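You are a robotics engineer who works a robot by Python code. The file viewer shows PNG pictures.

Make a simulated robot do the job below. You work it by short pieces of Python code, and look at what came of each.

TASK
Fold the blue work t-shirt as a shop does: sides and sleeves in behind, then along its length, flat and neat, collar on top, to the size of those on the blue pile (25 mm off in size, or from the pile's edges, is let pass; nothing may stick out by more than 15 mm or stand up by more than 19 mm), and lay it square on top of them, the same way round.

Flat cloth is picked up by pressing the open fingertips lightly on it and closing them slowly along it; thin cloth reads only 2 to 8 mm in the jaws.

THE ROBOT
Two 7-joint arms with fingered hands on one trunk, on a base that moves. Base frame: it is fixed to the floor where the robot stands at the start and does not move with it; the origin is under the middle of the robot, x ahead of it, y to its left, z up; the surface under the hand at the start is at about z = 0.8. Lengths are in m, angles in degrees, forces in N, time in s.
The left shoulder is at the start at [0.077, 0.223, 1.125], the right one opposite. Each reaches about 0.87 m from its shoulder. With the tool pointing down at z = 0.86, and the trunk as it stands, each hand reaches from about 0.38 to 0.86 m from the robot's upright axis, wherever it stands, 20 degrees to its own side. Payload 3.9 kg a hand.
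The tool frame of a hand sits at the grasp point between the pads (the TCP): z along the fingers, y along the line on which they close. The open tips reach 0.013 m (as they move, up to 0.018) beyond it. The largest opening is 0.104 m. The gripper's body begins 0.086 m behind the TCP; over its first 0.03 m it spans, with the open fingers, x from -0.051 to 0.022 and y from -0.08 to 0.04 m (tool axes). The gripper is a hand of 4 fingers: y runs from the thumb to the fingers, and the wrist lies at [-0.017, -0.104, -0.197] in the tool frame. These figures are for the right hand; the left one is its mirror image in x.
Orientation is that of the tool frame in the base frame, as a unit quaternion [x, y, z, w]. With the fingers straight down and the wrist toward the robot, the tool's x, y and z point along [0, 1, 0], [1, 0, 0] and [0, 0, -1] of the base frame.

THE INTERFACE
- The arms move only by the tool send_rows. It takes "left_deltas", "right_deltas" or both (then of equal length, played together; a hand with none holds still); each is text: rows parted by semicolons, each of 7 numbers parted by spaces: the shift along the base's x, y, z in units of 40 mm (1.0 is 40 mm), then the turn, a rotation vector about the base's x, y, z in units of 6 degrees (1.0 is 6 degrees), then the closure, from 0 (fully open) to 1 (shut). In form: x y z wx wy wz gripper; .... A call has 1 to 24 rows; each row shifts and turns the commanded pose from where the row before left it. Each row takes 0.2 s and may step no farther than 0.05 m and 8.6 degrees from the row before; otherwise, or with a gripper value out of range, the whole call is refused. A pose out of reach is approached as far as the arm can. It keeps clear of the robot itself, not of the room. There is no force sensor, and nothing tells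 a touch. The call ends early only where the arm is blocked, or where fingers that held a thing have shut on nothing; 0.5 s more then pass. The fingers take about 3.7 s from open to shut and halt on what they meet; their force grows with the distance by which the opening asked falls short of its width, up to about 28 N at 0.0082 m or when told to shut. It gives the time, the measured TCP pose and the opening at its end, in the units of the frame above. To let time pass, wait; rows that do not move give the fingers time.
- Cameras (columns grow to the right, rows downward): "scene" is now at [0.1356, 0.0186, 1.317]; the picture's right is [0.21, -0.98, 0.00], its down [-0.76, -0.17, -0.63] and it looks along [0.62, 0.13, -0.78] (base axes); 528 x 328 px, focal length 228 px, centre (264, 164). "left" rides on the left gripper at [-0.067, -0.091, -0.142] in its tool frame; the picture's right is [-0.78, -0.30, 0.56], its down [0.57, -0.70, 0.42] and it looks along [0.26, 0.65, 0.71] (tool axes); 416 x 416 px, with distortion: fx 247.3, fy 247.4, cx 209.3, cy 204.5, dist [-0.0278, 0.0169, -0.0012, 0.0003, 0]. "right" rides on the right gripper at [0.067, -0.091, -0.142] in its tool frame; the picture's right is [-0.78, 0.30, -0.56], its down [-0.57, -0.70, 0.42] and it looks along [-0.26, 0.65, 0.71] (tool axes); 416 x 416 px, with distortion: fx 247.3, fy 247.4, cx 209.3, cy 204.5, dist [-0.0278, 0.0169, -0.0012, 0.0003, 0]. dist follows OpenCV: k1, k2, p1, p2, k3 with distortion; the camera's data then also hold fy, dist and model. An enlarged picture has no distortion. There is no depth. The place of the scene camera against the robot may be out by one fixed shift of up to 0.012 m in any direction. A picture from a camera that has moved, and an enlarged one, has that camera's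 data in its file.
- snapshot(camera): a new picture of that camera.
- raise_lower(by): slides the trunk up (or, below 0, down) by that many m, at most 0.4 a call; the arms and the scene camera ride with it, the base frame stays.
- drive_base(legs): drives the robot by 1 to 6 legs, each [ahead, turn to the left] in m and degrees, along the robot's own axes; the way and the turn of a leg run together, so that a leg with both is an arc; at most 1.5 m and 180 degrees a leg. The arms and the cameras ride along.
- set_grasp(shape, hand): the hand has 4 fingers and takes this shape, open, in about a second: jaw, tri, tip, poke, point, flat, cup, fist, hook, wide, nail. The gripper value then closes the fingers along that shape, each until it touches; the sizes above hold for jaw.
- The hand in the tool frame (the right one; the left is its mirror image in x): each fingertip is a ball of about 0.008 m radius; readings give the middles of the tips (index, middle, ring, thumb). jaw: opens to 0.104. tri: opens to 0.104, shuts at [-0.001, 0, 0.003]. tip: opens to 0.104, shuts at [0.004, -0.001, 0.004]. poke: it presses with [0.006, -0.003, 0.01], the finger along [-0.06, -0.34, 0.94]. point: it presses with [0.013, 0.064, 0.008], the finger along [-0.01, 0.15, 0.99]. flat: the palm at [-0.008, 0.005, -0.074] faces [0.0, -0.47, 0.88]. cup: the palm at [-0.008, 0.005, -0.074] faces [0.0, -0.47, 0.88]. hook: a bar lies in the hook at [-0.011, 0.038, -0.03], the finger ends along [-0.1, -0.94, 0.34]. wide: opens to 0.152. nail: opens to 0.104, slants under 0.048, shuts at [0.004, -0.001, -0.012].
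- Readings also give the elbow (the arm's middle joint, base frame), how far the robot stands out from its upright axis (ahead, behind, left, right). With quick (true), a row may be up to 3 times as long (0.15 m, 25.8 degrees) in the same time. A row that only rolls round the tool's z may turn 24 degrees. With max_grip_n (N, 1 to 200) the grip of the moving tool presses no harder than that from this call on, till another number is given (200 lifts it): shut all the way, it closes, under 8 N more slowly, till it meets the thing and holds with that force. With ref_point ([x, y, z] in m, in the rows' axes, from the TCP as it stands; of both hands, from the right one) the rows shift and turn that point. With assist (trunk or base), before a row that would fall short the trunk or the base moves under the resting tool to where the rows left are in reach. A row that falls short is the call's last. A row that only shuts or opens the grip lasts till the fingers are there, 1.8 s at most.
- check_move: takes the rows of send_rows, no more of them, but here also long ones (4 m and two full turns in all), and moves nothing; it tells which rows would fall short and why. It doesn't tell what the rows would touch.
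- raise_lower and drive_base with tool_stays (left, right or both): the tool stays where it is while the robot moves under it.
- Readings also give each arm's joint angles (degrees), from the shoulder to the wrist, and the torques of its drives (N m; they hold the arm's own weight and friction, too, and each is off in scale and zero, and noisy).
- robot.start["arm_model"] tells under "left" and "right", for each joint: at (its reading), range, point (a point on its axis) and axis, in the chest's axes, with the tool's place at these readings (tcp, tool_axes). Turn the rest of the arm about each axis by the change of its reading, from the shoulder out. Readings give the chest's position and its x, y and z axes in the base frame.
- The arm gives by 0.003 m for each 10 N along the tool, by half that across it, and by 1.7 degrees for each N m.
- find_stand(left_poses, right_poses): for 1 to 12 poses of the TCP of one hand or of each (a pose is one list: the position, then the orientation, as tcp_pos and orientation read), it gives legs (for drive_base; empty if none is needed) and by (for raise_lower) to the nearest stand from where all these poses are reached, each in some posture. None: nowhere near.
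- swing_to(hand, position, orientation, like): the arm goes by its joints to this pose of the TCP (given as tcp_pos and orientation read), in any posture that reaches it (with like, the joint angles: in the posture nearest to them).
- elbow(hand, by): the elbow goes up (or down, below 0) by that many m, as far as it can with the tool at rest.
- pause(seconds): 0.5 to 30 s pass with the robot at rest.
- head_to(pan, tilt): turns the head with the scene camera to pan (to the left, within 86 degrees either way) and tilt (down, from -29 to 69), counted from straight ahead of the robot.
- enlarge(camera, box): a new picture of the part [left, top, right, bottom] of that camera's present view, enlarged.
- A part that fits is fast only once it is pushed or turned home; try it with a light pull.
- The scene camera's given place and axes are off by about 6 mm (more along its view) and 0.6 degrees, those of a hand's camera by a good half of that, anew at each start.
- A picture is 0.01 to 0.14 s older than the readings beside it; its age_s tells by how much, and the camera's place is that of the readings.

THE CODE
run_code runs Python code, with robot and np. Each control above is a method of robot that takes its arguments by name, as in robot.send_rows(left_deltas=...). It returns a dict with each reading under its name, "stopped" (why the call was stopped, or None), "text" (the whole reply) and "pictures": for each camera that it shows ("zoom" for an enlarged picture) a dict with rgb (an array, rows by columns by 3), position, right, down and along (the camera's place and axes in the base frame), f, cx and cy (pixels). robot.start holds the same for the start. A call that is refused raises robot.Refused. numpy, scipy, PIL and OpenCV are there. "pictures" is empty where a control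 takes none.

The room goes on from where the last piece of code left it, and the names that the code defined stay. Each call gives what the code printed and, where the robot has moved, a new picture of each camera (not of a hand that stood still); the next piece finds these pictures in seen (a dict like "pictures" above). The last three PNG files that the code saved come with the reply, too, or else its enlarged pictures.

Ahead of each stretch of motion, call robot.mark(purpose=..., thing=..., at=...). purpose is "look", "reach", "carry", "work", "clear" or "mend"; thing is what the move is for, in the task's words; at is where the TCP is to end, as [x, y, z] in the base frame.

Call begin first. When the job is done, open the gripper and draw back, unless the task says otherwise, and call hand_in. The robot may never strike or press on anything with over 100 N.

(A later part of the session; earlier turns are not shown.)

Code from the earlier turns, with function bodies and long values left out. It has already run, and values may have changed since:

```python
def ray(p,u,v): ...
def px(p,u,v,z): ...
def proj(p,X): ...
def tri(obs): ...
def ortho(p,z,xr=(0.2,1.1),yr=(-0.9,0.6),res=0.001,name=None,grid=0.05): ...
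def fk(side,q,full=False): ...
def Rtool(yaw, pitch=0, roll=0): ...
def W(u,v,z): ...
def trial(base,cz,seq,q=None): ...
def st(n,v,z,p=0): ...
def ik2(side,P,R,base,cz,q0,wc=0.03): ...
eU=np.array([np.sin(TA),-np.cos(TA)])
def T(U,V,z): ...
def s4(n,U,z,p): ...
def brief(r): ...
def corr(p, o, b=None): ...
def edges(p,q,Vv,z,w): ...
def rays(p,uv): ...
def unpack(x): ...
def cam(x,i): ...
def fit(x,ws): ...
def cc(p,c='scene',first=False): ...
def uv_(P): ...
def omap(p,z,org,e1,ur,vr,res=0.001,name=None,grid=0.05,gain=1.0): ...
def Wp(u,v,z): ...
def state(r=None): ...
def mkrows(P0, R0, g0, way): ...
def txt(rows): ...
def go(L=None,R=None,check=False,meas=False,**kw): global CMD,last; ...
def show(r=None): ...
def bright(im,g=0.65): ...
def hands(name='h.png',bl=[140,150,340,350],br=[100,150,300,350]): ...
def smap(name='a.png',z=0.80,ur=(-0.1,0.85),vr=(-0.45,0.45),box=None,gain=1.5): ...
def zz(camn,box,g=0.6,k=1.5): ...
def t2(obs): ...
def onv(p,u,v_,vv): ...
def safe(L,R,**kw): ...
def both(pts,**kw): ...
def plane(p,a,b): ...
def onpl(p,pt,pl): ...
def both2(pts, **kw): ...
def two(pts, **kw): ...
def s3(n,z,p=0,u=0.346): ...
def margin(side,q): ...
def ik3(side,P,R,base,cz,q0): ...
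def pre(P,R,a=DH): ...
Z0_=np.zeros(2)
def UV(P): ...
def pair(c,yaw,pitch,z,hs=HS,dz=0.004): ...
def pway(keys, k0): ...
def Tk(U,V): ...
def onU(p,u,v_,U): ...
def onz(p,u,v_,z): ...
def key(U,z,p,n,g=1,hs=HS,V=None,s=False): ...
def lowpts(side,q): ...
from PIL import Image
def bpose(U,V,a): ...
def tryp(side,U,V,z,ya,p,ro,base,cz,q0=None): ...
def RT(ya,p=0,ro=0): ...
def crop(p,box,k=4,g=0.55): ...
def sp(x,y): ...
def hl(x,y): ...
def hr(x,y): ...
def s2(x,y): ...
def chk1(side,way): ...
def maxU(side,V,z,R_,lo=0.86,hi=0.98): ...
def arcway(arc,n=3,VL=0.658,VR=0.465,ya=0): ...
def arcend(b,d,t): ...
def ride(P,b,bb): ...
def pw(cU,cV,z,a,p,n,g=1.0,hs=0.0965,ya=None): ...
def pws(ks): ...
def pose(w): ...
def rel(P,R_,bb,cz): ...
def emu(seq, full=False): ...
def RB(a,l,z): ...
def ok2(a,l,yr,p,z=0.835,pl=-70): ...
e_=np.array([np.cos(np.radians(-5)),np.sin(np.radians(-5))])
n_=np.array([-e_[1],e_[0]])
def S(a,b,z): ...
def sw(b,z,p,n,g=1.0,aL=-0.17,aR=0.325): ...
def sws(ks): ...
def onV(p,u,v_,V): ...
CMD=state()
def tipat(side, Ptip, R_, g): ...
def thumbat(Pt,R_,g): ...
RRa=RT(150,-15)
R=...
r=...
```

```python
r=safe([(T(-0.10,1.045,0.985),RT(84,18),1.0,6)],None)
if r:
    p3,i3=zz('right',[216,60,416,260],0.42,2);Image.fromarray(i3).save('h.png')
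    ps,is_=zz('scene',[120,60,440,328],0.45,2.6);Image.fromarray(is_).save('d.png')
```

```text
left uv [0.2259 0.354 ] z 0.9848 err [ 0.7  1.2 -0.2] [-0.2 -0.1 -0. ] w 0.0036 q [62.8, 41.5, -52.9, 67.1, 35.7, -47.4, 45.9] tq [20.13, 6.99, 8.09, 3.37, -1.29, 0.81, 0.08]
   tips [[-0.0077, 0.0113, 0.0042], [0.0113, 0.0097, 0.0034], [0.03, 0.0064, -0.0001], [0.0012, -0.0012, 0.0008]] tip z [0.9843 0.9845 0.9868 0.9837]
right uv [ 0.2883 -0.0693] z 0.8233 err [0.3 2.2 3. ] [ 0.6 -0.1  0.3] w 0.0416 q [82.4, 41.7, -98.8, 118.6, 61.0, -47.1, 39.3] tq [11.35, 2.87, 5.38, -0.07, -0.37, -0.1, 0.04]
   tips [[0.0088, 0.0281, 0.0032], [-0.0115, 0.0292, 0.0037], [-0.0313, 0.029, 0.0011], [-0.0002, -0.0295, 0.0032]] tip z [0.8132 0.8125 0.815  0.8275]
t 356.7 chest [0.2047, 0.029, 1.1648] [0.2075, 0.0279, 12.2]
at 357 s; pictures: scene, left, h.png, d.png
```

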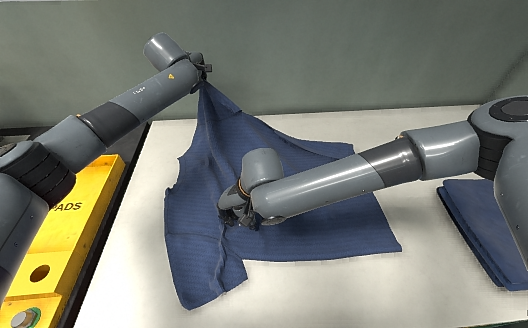

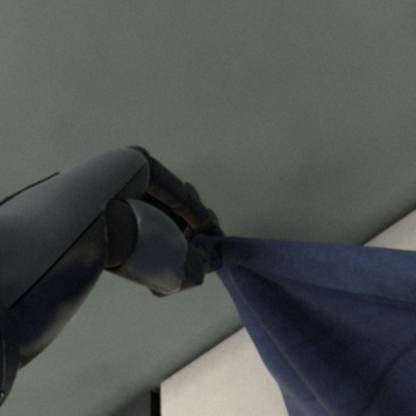

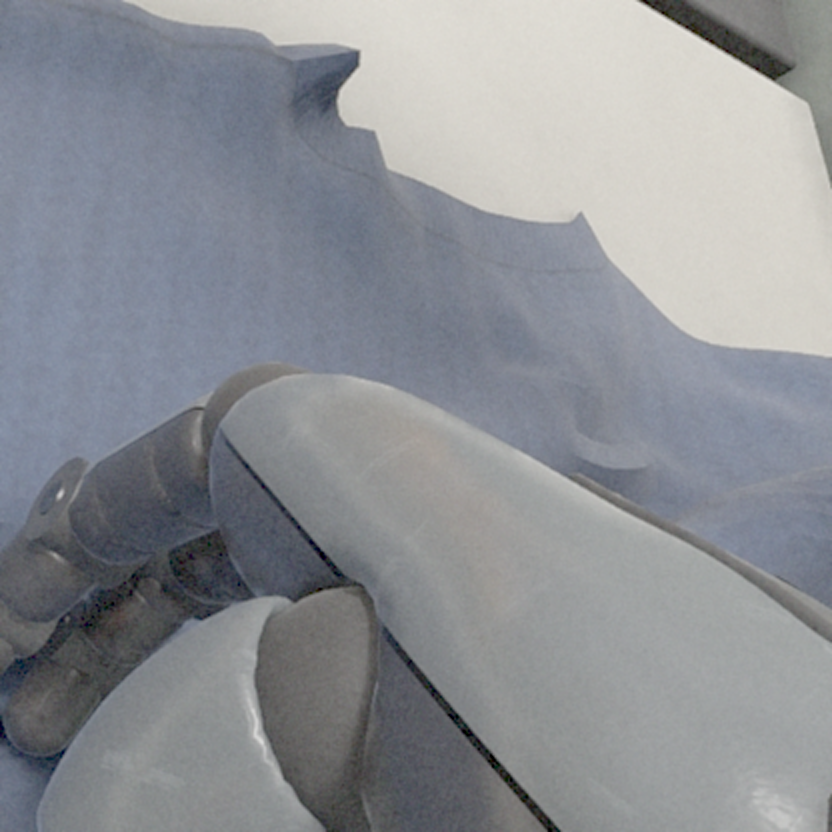

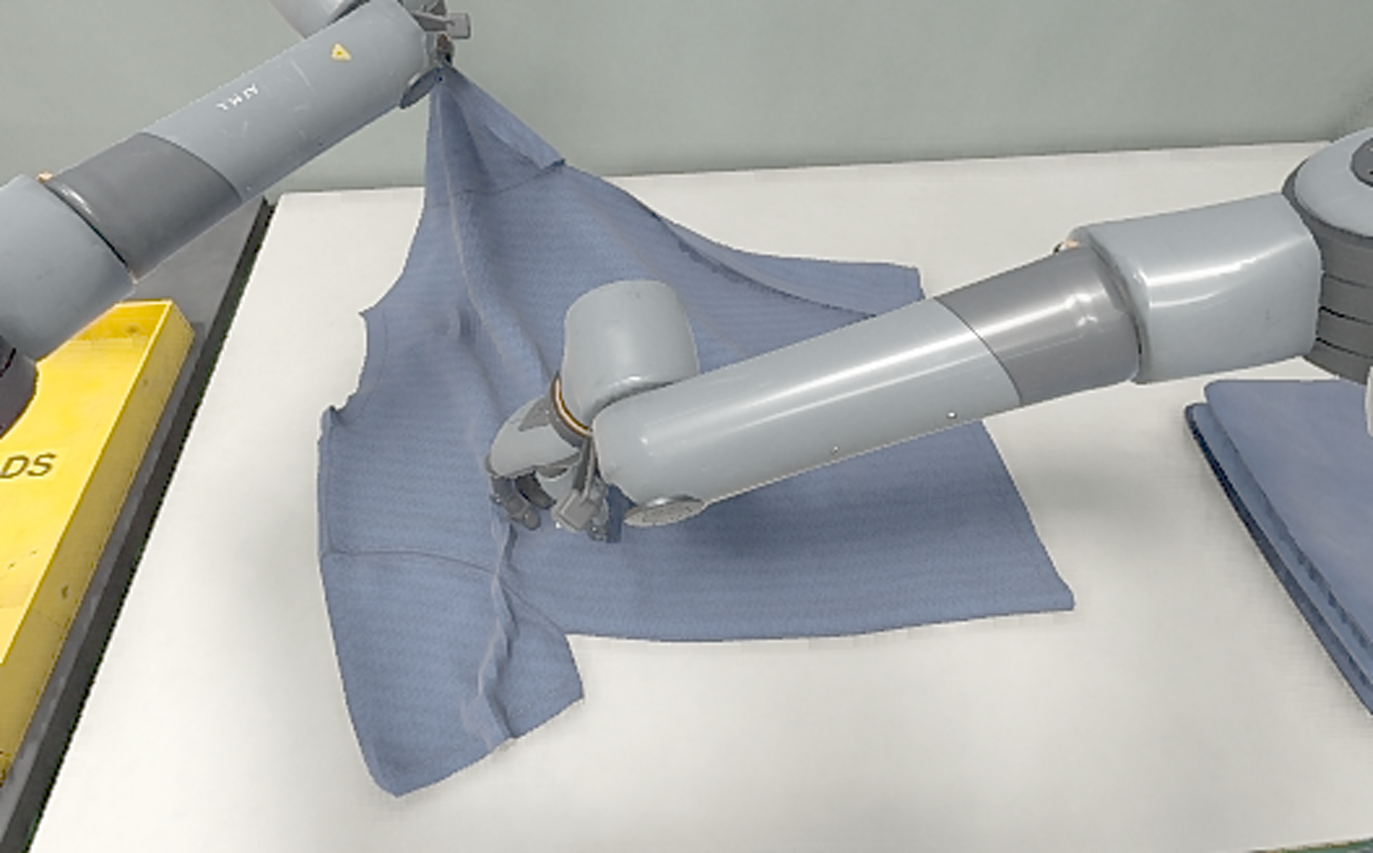

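```python
robot.mark(purpose='reach',thing='blue work t-shirt (hem, to smooth the body)',at=list(T(0.36,0.78,0.83)))
R=[(tipat('right',T(-0.005,0.655,0.86),RRa,0.6),RRa,0.6,3),(T(0.2,0.68,0.92),RT(160,-17),0.5,6),(T(0.42,0.74,0.92),RT(170,-20),0.4,6)]
r=safe(None,R)
if r:
    ps,is_=zz('scene',[120,90,440,328],0.5,2.6)
    omap(cc(ps),0.805,Z0_,eU,(-0.33,0.52),(0.36,1.1),res=0.0007,name='b.png',gain=2.0)
```

```text
left uv [0.2254 0.3543] z 0.9836 err [ 0.8  1.8 -1.4] [-0.2 -0.1 -0. ] w 0.0036 q [62.8, 41.5, -52.9, 67.2, 35.6, -47.5, 46.0] tq [20.47, 6.24, 8.22, 3.09, -1.17, 0.76, 0.05]
   tips [[-0.0077, 0.0113, 0.0042], [0.0113, 0.0097, 0.0034], [0.03, 0.0064, -0.0001], [0.0012, -0.0012, 0.0008]] tip z [0.9831 0.9833 0.9856 0.9825]
right uv [ 0.707 -0.011] z 0.9186 err [-0.2  0.4 -1.4] [ 0. -0. -0.] w 0.0616 q [82.2, 79.3, -88.8, 93.5, 116.5, -66.9, -60.9] tq [16.66, 5.03, 10.18, -2.38, -0.65, 0.19, 0.14]
   tips [[0.0099, 0.0393, 0.0044], [-0.0115, 0.0379, 0.0039], [-0.0328, 0.0388, 0.0016], [-0.0001, -0.0399, 0.0025]] tip z [0.901  0.902  0.9039 0.9299]
t 361.0 chest [0.2055, 0.03, 1.1639] [0.2075, 0.0279, 12.2]
at 361 s; pictures: scene, right, b.png
```

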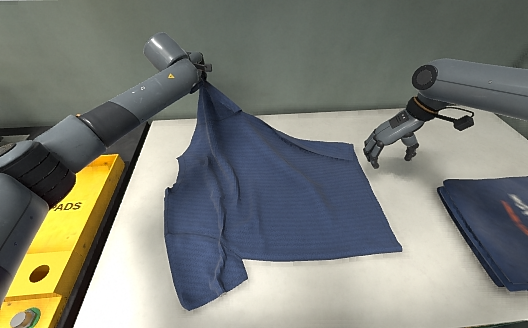

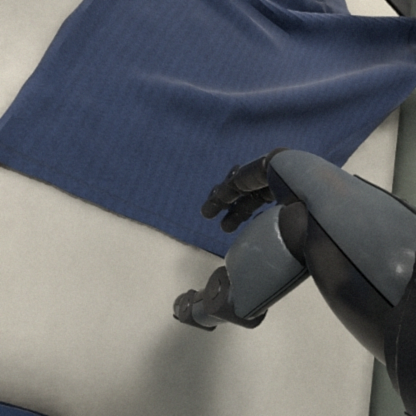

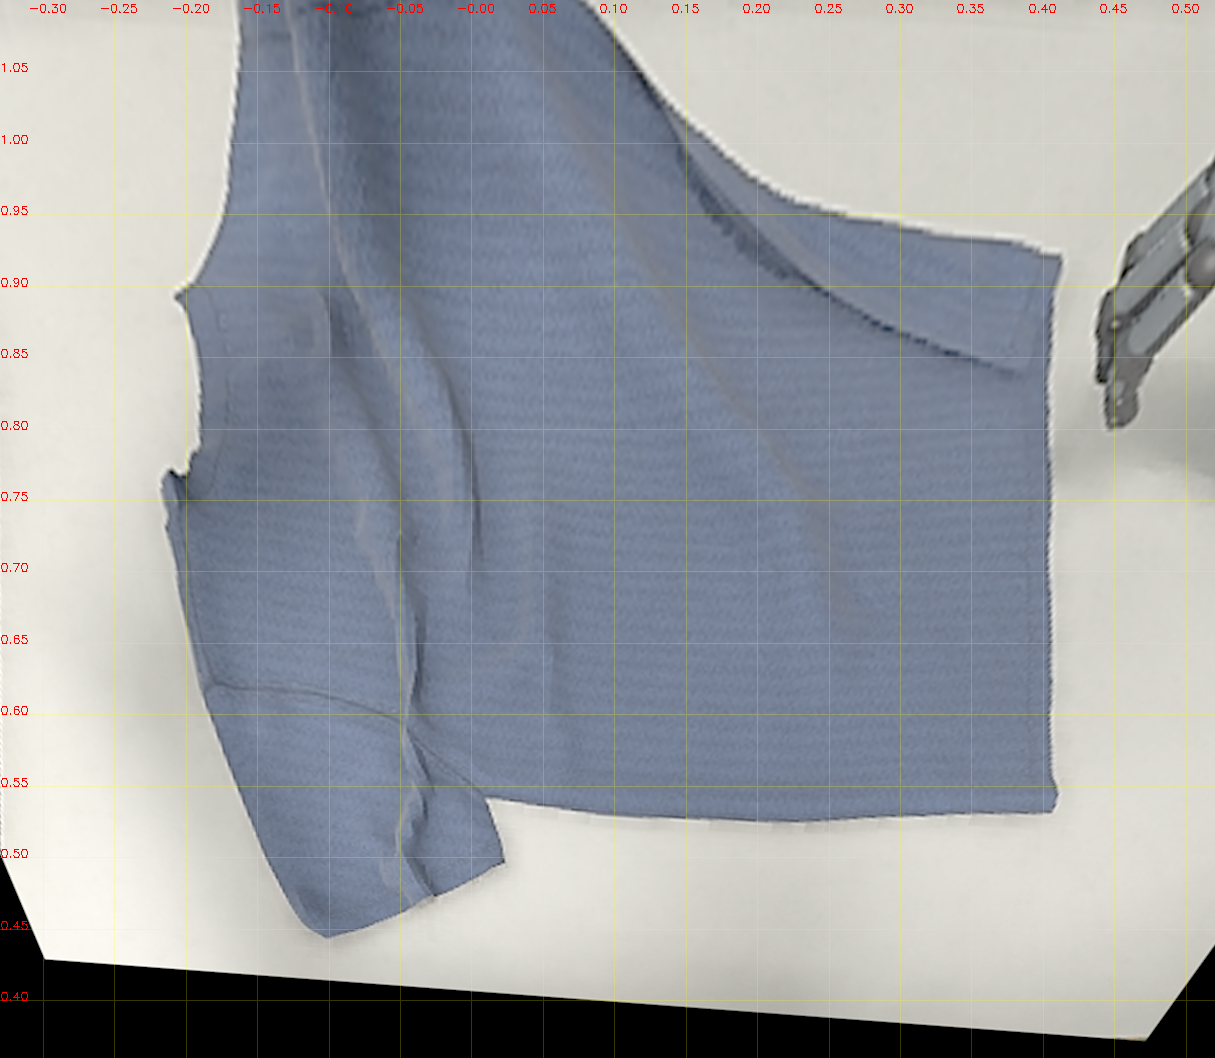

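```python
robot.mark(purpose='work',thing='blue work t-shirt (smooth the body)',at=list(T(0.49,0.77,0.825)))
RRs=RT(175,-20)
R=[(tipat('right',T(0.37,0.765,0.85),RRs,0.4),RRs,0.4,3),(tipat('right',T(0.365,0.765,0.809),RRs,0.4),RRs,0.4,5)]
r=safe(None,R)
if r:
    R=[(tipat('right',T(0.445,0.745,0.809),RRs,0.4),RRs,0.4,9)]
    L=[(T(-0.035,1.02,0.985),RT(84,15),1.0,9)]
    r=safe(L,R)
    ps,is_=zz('scene',[120,90,440,328],0.5,2.6)
    omap(cc(ps),0.805,Z0_,eU,(-0.33,0.52),(0.36,1.1),res=0.0007,name='b.png',gain=2.0)
```

```text
left uv [0.2252 0.3537] z 0.9842 err [ 0.2  1.7 -0.8] [-0.2 -0.1 -0. ] w 0.0036 q [63.2, 42.0, -54.1, 67.3, 36.1, -47.1, 46.7] tq [20.23, 6.21, 8.45, 2.49, -1.16, 0.78, 0.07]
   tips [[-0.0077, 0.0113, 0.0042], [0.0113, 0.0097, 0.0034], [0.03, 0.0064, -0.0001], [0.0012, -0.0012, 0.0008]] tip z [0.9837 0.9839 0.9862 0.9831]
right uv [0.6857 0.0028] z 0.8281 err [-0.5  2.5  1.9] [0.5 0.1 0.3] w 0.06 q [75.4, 69.5, -91.1, 87.2, 114.0, -59.4, -66.7] tq [13.09, 5.58, 6.39, -1.85, -0.83, 0.31, 0.04]
   tips [[0.0103, 0.0362, 0.0043], [-0.0111, 0.038, 0.0028], [-0.0328, 0.0388, 0.0016], [-0.0001, -0.0399, 0.0025]] tip z [0.812  0.8128 0.8137 0.839 ]
t 363.3 chest [0.2045, 0.0296, 1.1644] [0.2075, 0.0279, 12.1]
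left uv [0.2881 0.3218] z 0.985 err [1.2 0.8 0. ] [-0.2 -0.   0.2] w 0.0036 q [65.2, 36.7, -54.8, 70.0, 33.5, -55.5, 51.4] tq [19.82, 6.05, 8.41, 3.1, -1.31, 0.61, 0.08]
   tips [[-0.0077, 0.0113, 0.0042], [0.0113, 0.0097, 0.0034], [0.03, 0.0064, -0.0001], [0.0012, -0.0012, 0.0008]] tip z [0.9839 0.9842 0.9867 0.9839]
right uv [ 0.7625 -0.0248] z 0.8291 err [0.9 3.4 2.9] [ 0.6 -0.1  0.3] w 0.0624 q [71.0, 75.0, -88.0, 82.2, 116.9, -63.0, -78.0] tq [11.86, 6.9, 5.86, -2.57, -0.92, -0.24, -0.02]
   tips [[0.0104, 0.0396, 0.0045], [-0.0108, 0.0388, 0.0041], [-0.0328, 0.0388, 0.0016], [-0.0001, -0.0399, 0.0025]] tip z [0.8116 0.8123 0.8148 0.84  ]
t 366.4 chest [0.2045, 0.0304, 1.1643] [0.2075, 0.0279, 12.2]
at 367 s; pictures: scene, right, left, b.png
```

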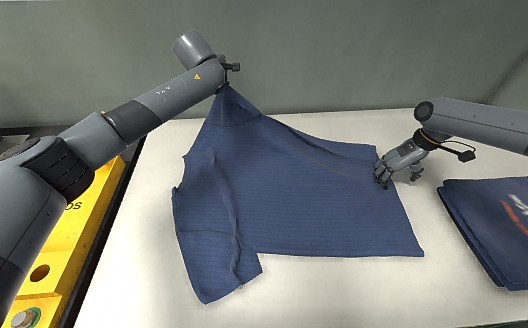

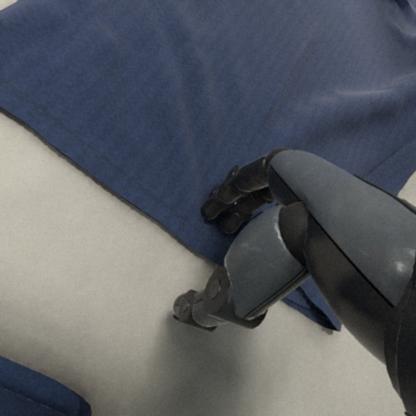

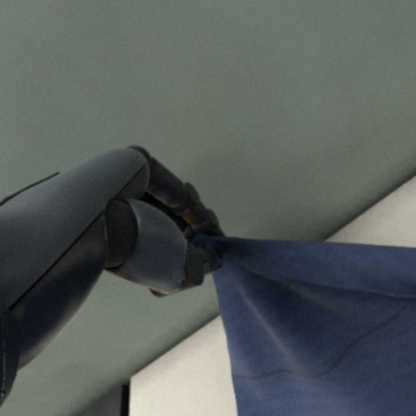

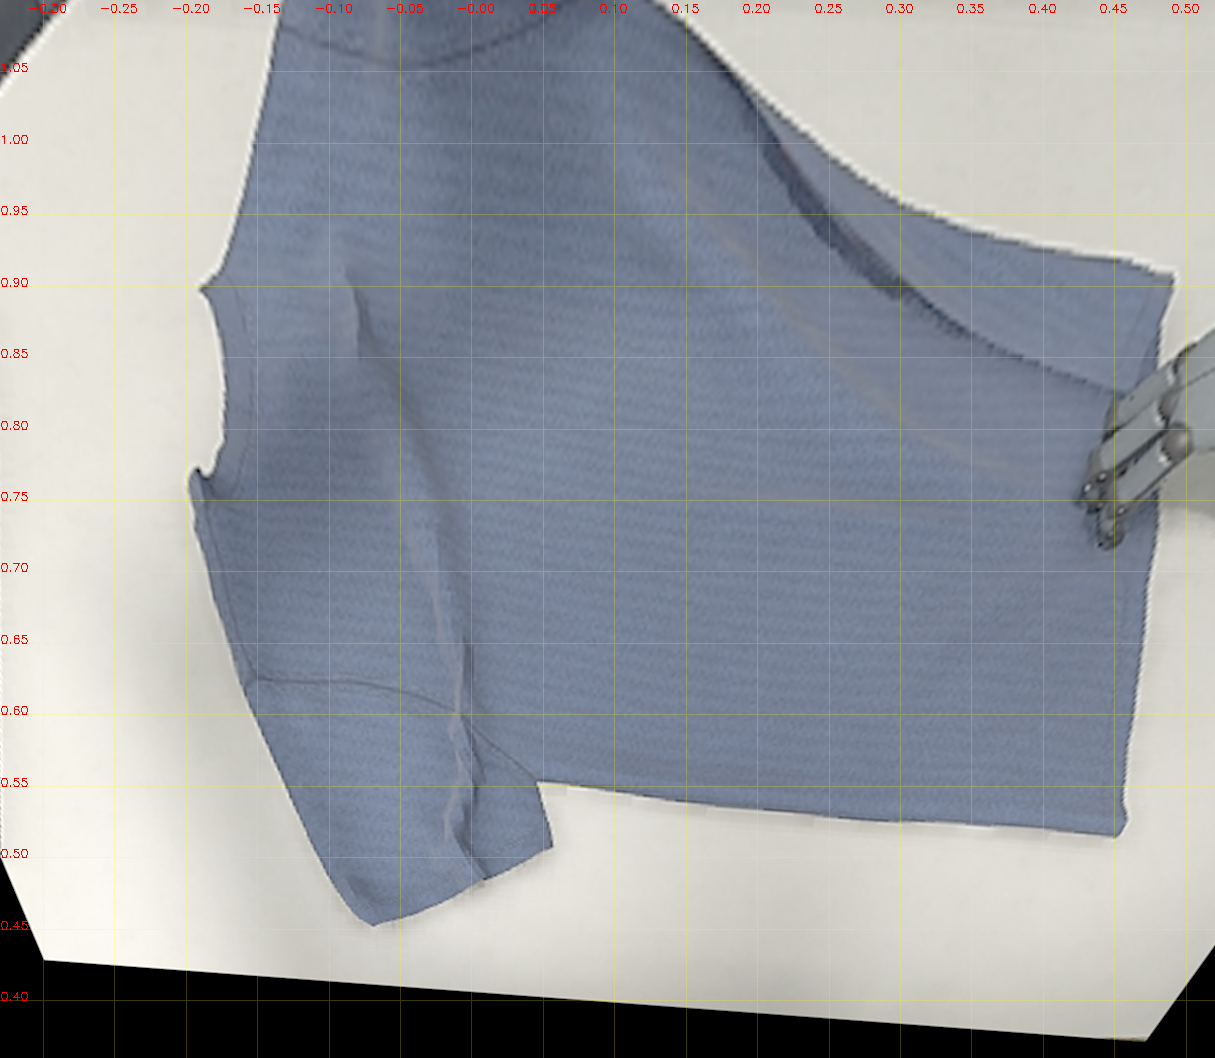

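```python
def setframe(H,ang):
    global Hh,e_,n_,ANG
    Hh=np.array(H,float);ANG=ang;e_=np.array([np.cos(np.radians(ang)),np.sin(np.radians(ang))]);n_=np.array([-e_[1],e_[0]])
def S(a,b,z): return T(*(Hh+a*e_+b*n_),z)
def AB(P):
    q=UV(P);return np.round(np.c_[(q[:,:2]-Hh)@e_,(q[:,:2]-Hh)@n_,q[:,2]],4)
def amap(p,z=0.806,ar=(-0.78,0.06),br=(-0.42,0.3),name='b.png',res=0.0007,gain=2.0):
    e1=(T(*e_,0)-T(0,0,0))[:2];omap(cc(p),z,S(0,0,0)[:2],e1,ar,br,res=res,name=name,gain=gain)
setframe((0.477,0.765),-5.2)
robot.mark(purpose='work',thing='blue work t-shirt (fold the far side in)',at=list(S(-0.535,-0.085,0.82)))
L=[(S(-0.535,0.14,1.012),RT(85,15),1.0,3),(S(-0.535,0.06,1.0),RT(85,20),1.0,4),(S(-0.535,-0.015,0.94),RT(85,25),1.0,4),(S(-0.535,-0.05,0.885),RT(85,28),1.0,3)]
r=safe(L,None)
if r:
    ps,is_=zz('scene',[120,90,440,328],0.5,2.6);amap(ps)
    p5,i5=zz('left',[80,60,416,396],0.42,2);Image.fromarray(i5).save('h.png')
```

```text
left uv [0.2324 0.0698] z 0.8848 err [ 0.6  1.  -0.2] [-0.1  0.3  0. ] w 0.0036 q [23.7, 59.7, -59.0, 125.9, -16.9, -65.1, 87.4] tq [9.51, 4.54, 6.95, 5.35, -1.26, 0.0, 0.13]
   tips [[-0.0077, 0.0113, 0.0042], [0.0113, 0.0097, 0.0034], [0.03, 0.0064, -0.0001], [0.0012, -0.0012, 0.0008]] tip z [0.8863 0.8863 0.8878 0.8835]
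right uv [ 0.7628 -0.0247] z 0.8291 err [1.  3.2 2.9] [ 0.6 -0.1  0.2] w 0.0624 q [72.4, 75.0, -90.0, 82.1, 118.0, -62.5, -78.4] tq [12.24, 6.55, 6.09, -2.21, -0.82, -0.01, 0.02]
   tips [[0.0104, 0.0396, 0.0045], [-0.0108, 0.0388, 0.0041], [-0.0328, 0.0388, 0.0016], [-0.0001, -0.0399, 0.0025]] tip z [0.8116 0.8123 0.8148 0.84  ]
t 370.0 chest [0.2044, 0.0303, 1.1638] [0.2076, 0.0279, 12.2]
at 370 s; pictures: scene, left, b.png, h.png
```

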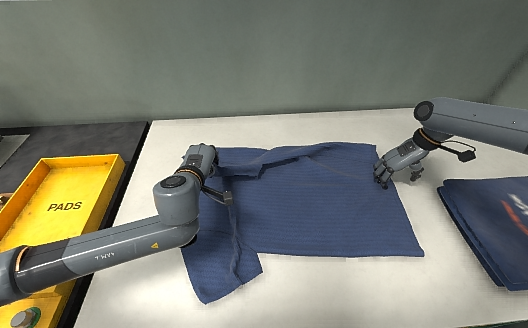

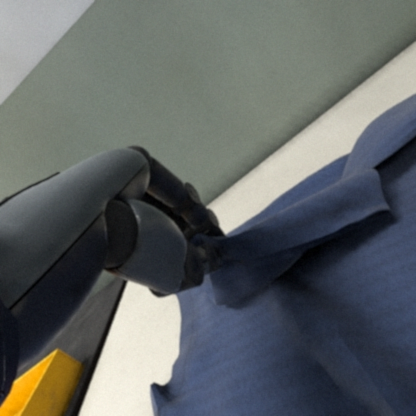

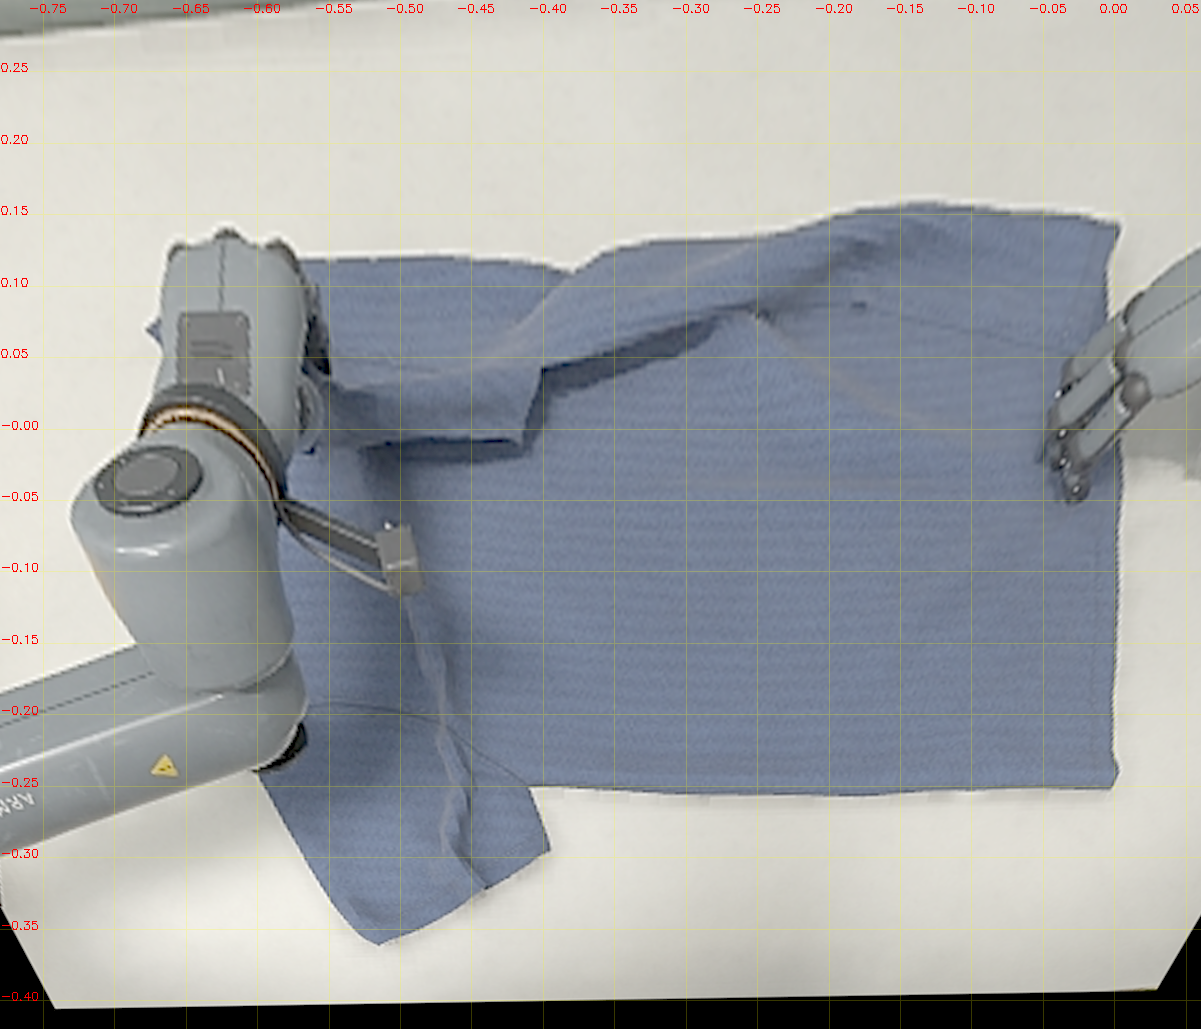

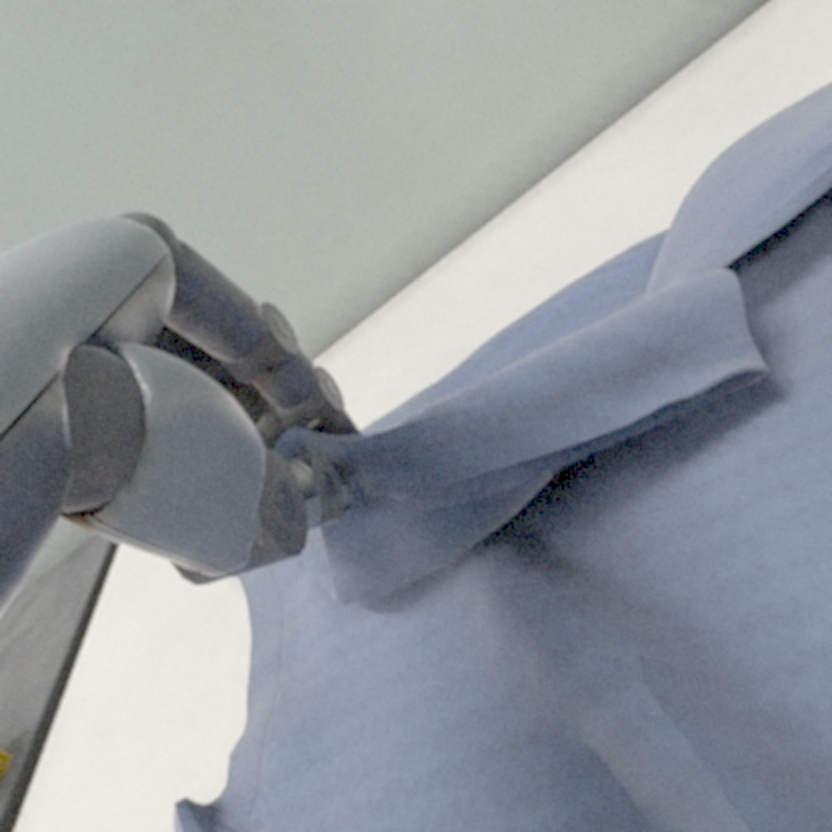

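```python
L=[(S(-0.535,0.03,0.96),RT(85,22),1.0,4),(S(-0.535,0.13,0.985),RT(85,15),1.0,4),(S(-0.535,0.205,0.965),RT(85,12),1.0,4),(S(-0.535,0.225,0.935),RT(85,12),1.0,3)]
r=safe(L,None)
if r:
    ps,is_=zz('scene',[120,90,440,328],0.5,2.6);amap(ps);Image.fromarray(is_).save('d.png')
```

```text
left uv [0.2894 0.3387] z 0.9354 err [0.5 0.9 0.4] [-0.  -0.2 -0.1] w 0.0036 q [66.5, 30.9, -57.9, 57.6, 35.9, -50.1, 49.0] tq [20.83, 5.24, 6.79, 2.77, -1.1, 0.7, -0.03]
   tips [[-0.0077, 0.0113, 0.0042], [0.0113, 0.0097, 0.0034], [0.03, 0.0064, -0.0001], [0.0012, -0.0012, 0.0008]] tip z [0.9337 0.9341 0.9368 0.9344]
right uv [ 0.7624 -0.0247] z 0.829 err [0.9 3.5 2.8] [ 0.6 -0.1  0.3] w 0.0624 q [72.4, 74.9, -90.0, 82.1, 118.0, -62.5, -78.4] tq [12.03, 6.22, 6.15, -2.62, -0.95, -0.01, 0.03]
   tips [[0.0104, 0.0396, 0.0045], [-0.0108, 0.0388, 0.0041], [-0.0328, 0.0388, 0.0016], [-0.0001, -0.0399, 0.0025]] tip z [0.8115 0.8122 0.8147 0.8399]
t 374.0 chest [0.2044, 0.0303, 1.1639] [0.2075, 0.0279, 12.2]
at 374 s; pictures: scene, left, b.png, d.png
```

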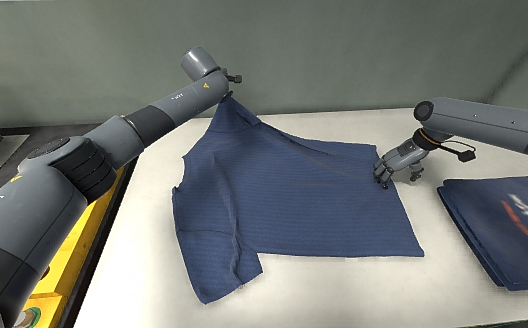

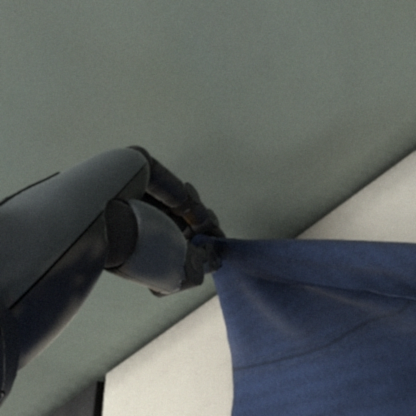

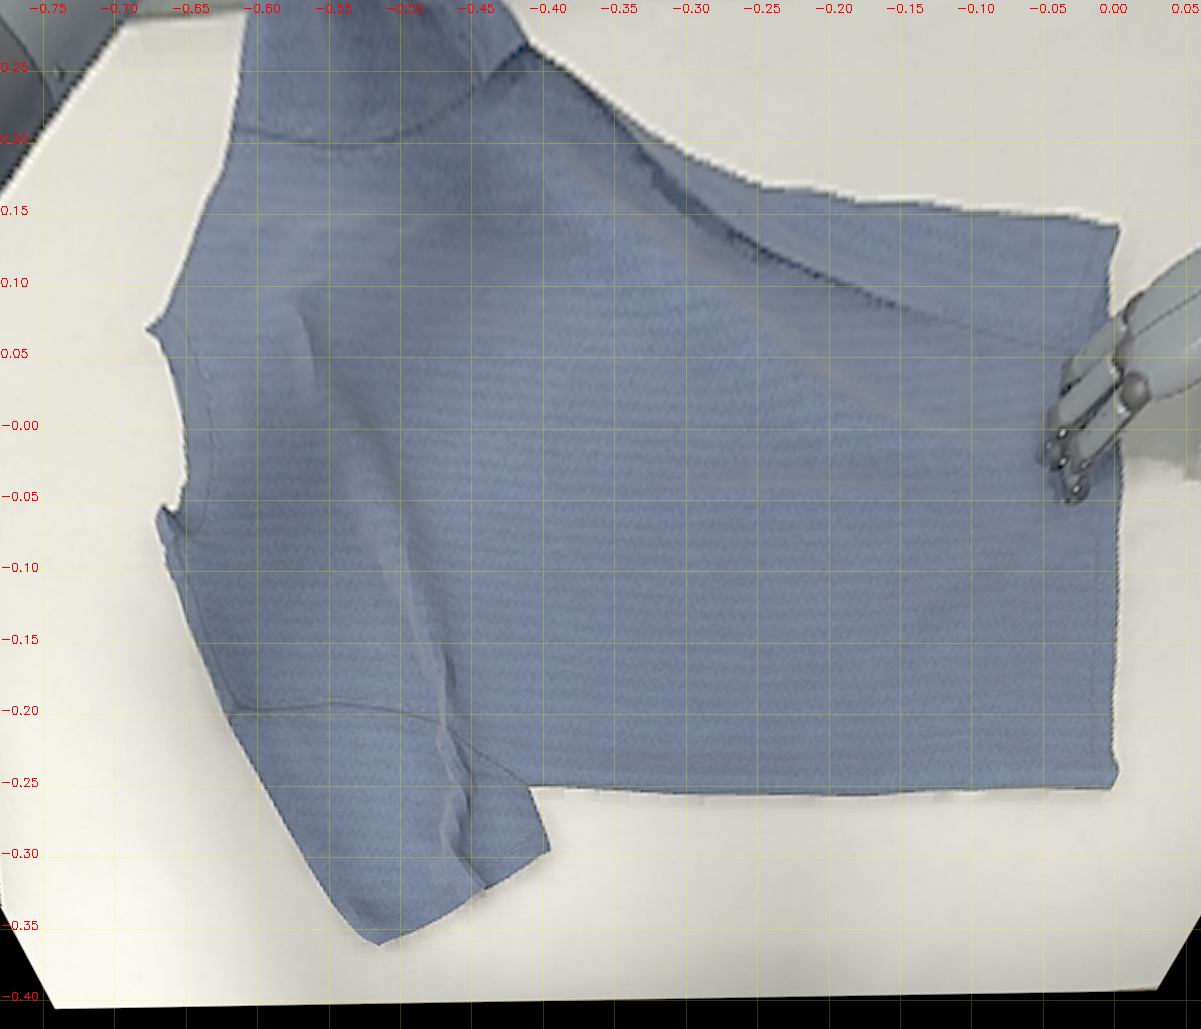

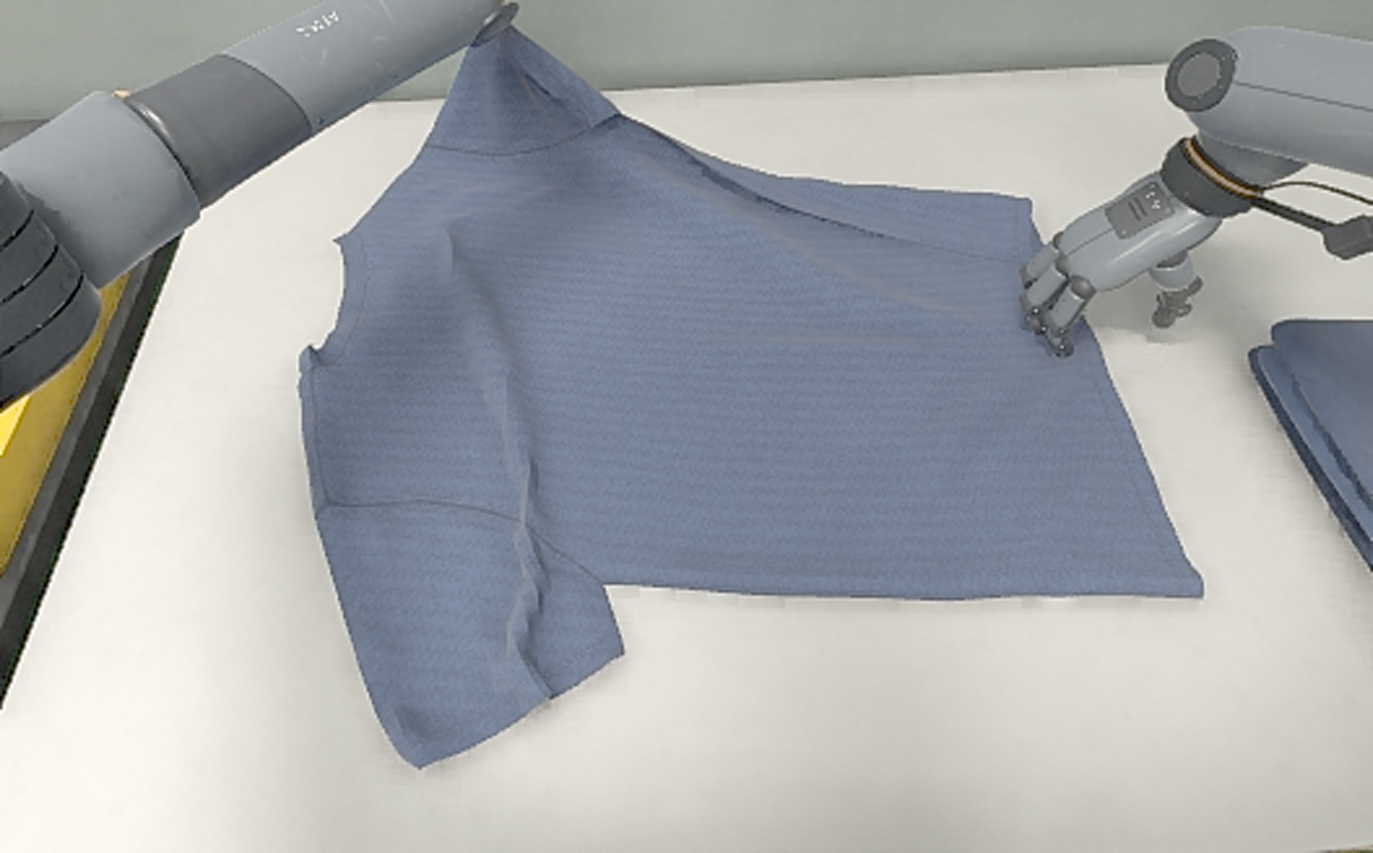

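```python
L=[(S(-0.535,0.15,0.955),RT(85,15),1.0,4),(S(-0.538,0.06,0.935),RT(85,20),1.0,4),(S(-0.54,-0.005,0.885),RT(85,25),1.0,4),(S(-0.54,-0.035,0.845),RT(85,28),1.0,3)]
r=safe(L,None)
if r:
    ps,is_=zz('scene',[120,90,440,328],0.5,2.6);amap(ps,z=0.812)
    p5,i5=zz('left',[80,60,416,396],0.42,2);Image.fromarray(i5).save('h.png')
```

```text
left uv [0.2305 0.0852] z 0.8446 err [ 0.3  1.1 -0.4] [-0.1  0.1  0.3] w 0.0036 q [21.3, 55.8, -59.1, 117.8, -21.7, -59.8, 89.1] tq [10.34, 5.02, 7.35, 5.91, -1.12, 0.16, 0.06]
   tips [[-0.0077, 0.0113, 0.0042], [0.0113, 0.0097, 0.0034], [0.03, 0.0064, -0.0001], [0.0012, -0.0012, 0.0008]] tip z [0.8462 0.8461 0.8476 0.8433]
right uv [ 0.7624 -0.0248] z 0.8292 err [0.8 3.5 3. ] [ 0.7 -0.1  0.2] w 0.0624 q [72.4, 75.0, -89.9, 82.2, 118.0, -62.4, -78.4] tq [11.5, 6.45, 5.6, -1.89, -0.79, 0.0, 0.02]
   tips [[0.0104, 0.0396, 0.0045], [-0.0108, 0.0388, 0.0041], [-0.0328, 0.0388, 0.0016], [-0.0001, -0.0399, 0.0025]] tip z [0.8118 0.8125 0.815  0.8401]
t 378.0 chest [0.2043, 0.0303, 1.1637] [0.2076, 0.0279, 12.2]
at 379 s; pictures: scene, left, b.png, h.png
```

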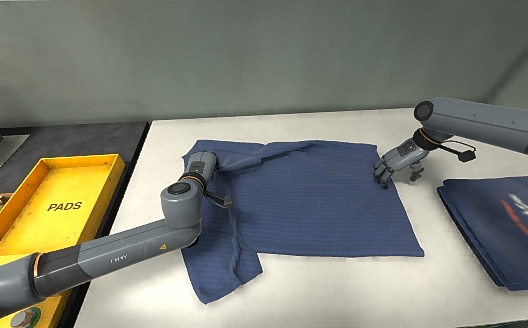

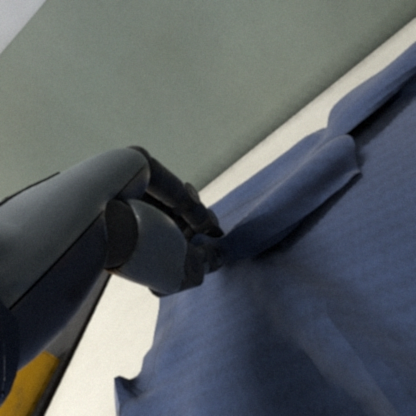

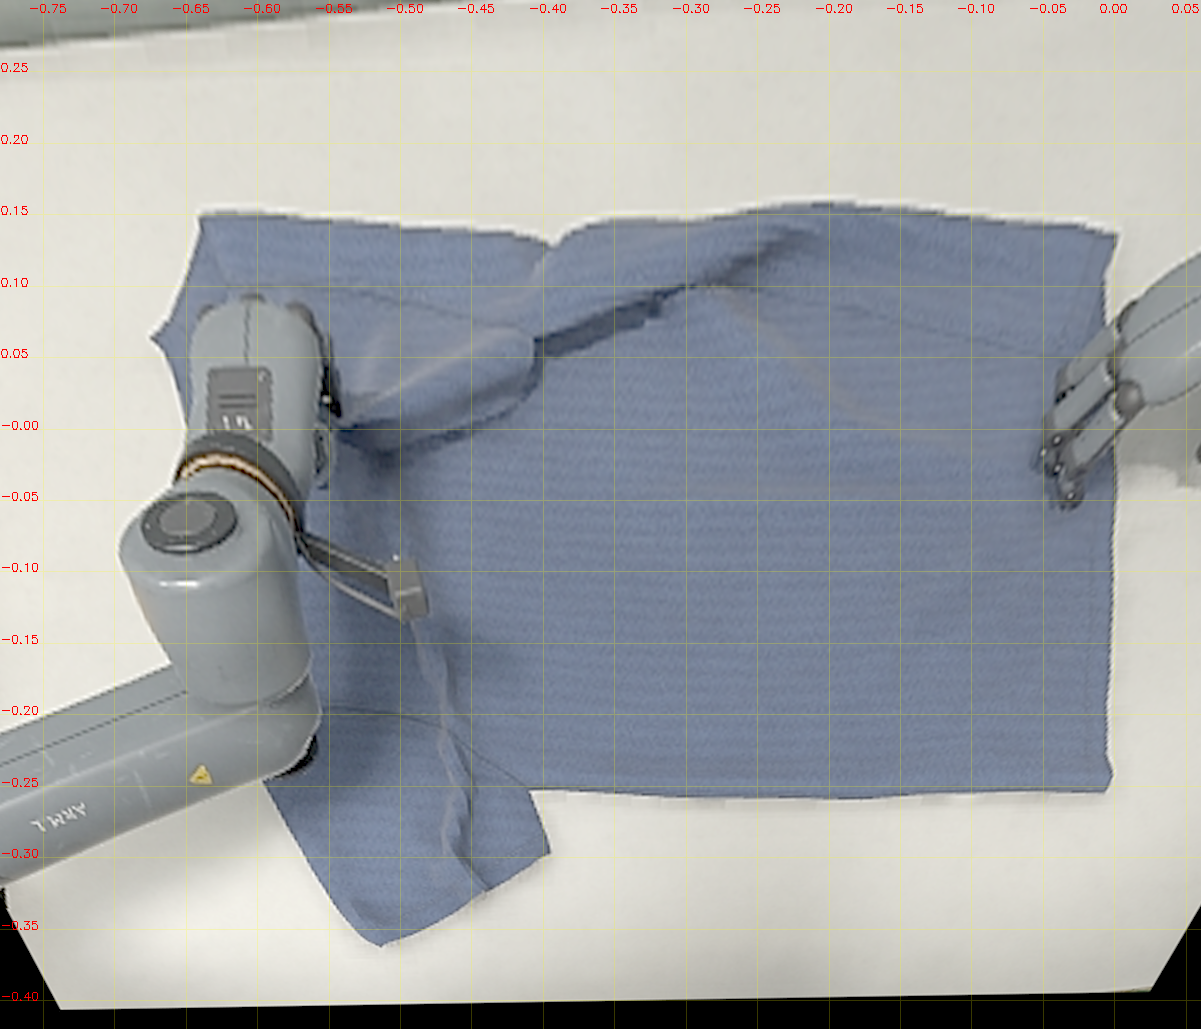

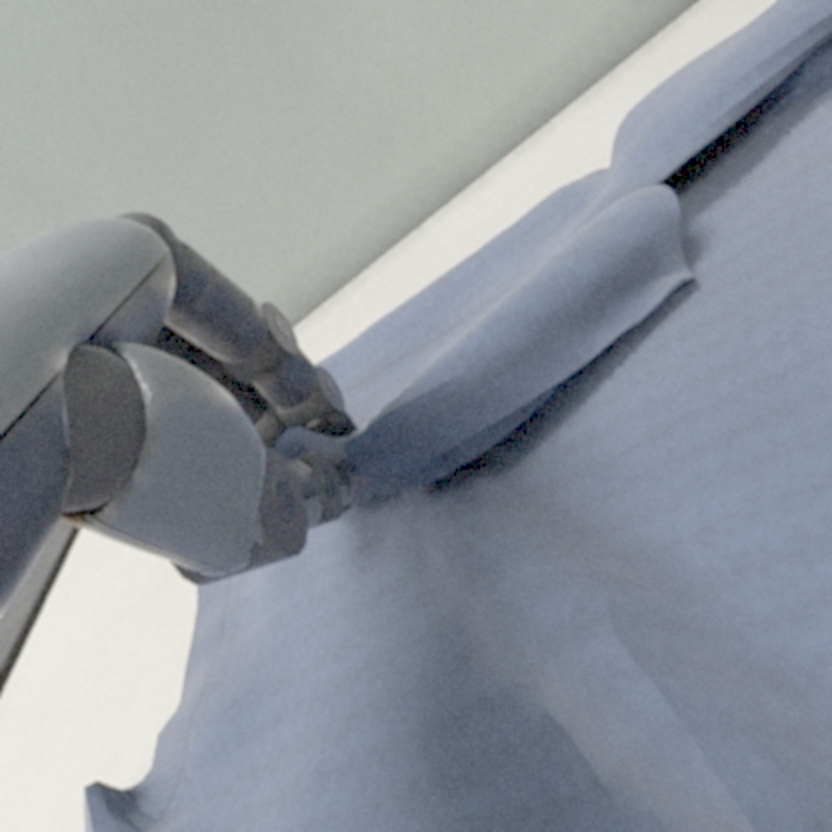

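```python
L=[(S(-0.54,-0.062,0.828),RT(85,22),1.0,4),(S(-0.54,-0.066,0.824),RT(85,18),0.85,2),(S(-0.54,-0.078,0.828),RT(85,12),0.55,6),(S(-0.545,-0.09,0.88),RT(85,8),0.45,3),(S(-0.62,-0.13,0.93),RT(70,0),0.45,4)]
R=[(CMD['right'][0],RRs,0.4,12),(CMD['right'][0]+[0,0,0.05],RRs,0.4,3),(S(-0.06,-0.02,0.92),RT(140,-12),0.4,4)]
r=safe(L,R)
if r:
    ps,is_=zz('scene',[120,90,440,328],0.5,2.6);amap(ps,z=0.81);Image.fromarray(is_).save('d.png')
    p5,i5=zz('left',[180,60,416,340],0.42,2);p3,i3=zz('right',[0,30,300,330],0.42,2);Image.fromarray(np.hstack([i5,i3])).save('h.png')
```

```text
Traceback (most recent call last):
  File "code171", line 3, in <module>
    r=safe(L,R)
  File "code39", line 10, in safe
    r=go(L,R,**kw);show();return r
  File "code17", line 10, in go
    r=robot.send_rows(**a,**kw);last=r
Refused: row 16 steps farther than a row can; nothing moved
at 379 s; pictures: scene
```

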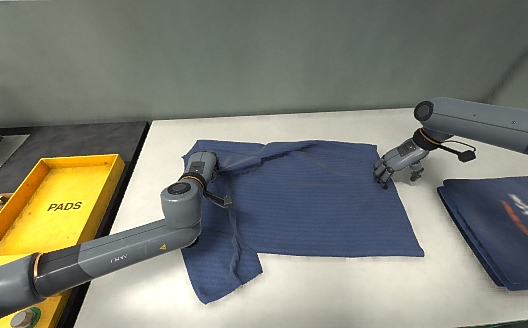

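```python
R=[(CMD['right'][0],RRs,0.4,12),(CMD['right'][0]+[0,0,0.05],RT(168,-18),0.4,3),(S(-0.06,-0.02,0.92),RT(140,-12),0.4,4)]
r=safe(L,R)
if r:
    ps,is_=zz('scene',[120,90,440,328],0.5,2.6);amap(ps,z=0.81);Image.fromarray(is_).save('d.png')
    p5,i5=zz('left',[180,60,416,340],0.42,2);p3,i3=zz('right',[0,30,300,330],0.42,2);Image.fromarray(np.hstack([i5,i3])).save('h.png')
```

```text
left uv [0.1336 0.0089] z 0.9298 err [ 0.8  0.2 -0.2] [0.  0.2 0. ] w 0.0552 q [21.7, 96.6, -37.8, 143.5, 48.7, -49.9, 58.3] tq [8.26, 7.45, 7.78, 1.3, -1.06, 0.37, 0.08]
   tips [[-0.0098, 0.0367, 0.0041], [0.011, 0.0358, 0.0043], [0.0328, 0.0374, 0.0001], [0.0004, -0.0369, 0.0032]] tip z [0.9256 0.9254 0.9296 0.9267]
right uv [0.7035 0.0003] z 0.9188 err [ 0.1  0.7 -1.2] [-0.1  0.2  0.1] w 0.0628 q [81.5, 84.5, -90.2, 98.2, 114.8, -52.5, -33.4] tq [15.57, 5.96, 10.48, -2.29, -0.7, 0.33, 0.11]
   tips [[0.0104, 0.0396, 0.0045], [-0.0108, 0.0388, 0.0041], [-0.0328, 0.0388, 0.0016], [-0.0001, -0.0399, 0.0025]] tip z [0.9061 0.9066 0.909  0.9248]
t 382.9 chest [0.205, 0.0298, 1.1637] [0.2075, 0.0279, 12.2]
at 383 s; pictures: scene, right, left, b.png, d.png, h.png
```

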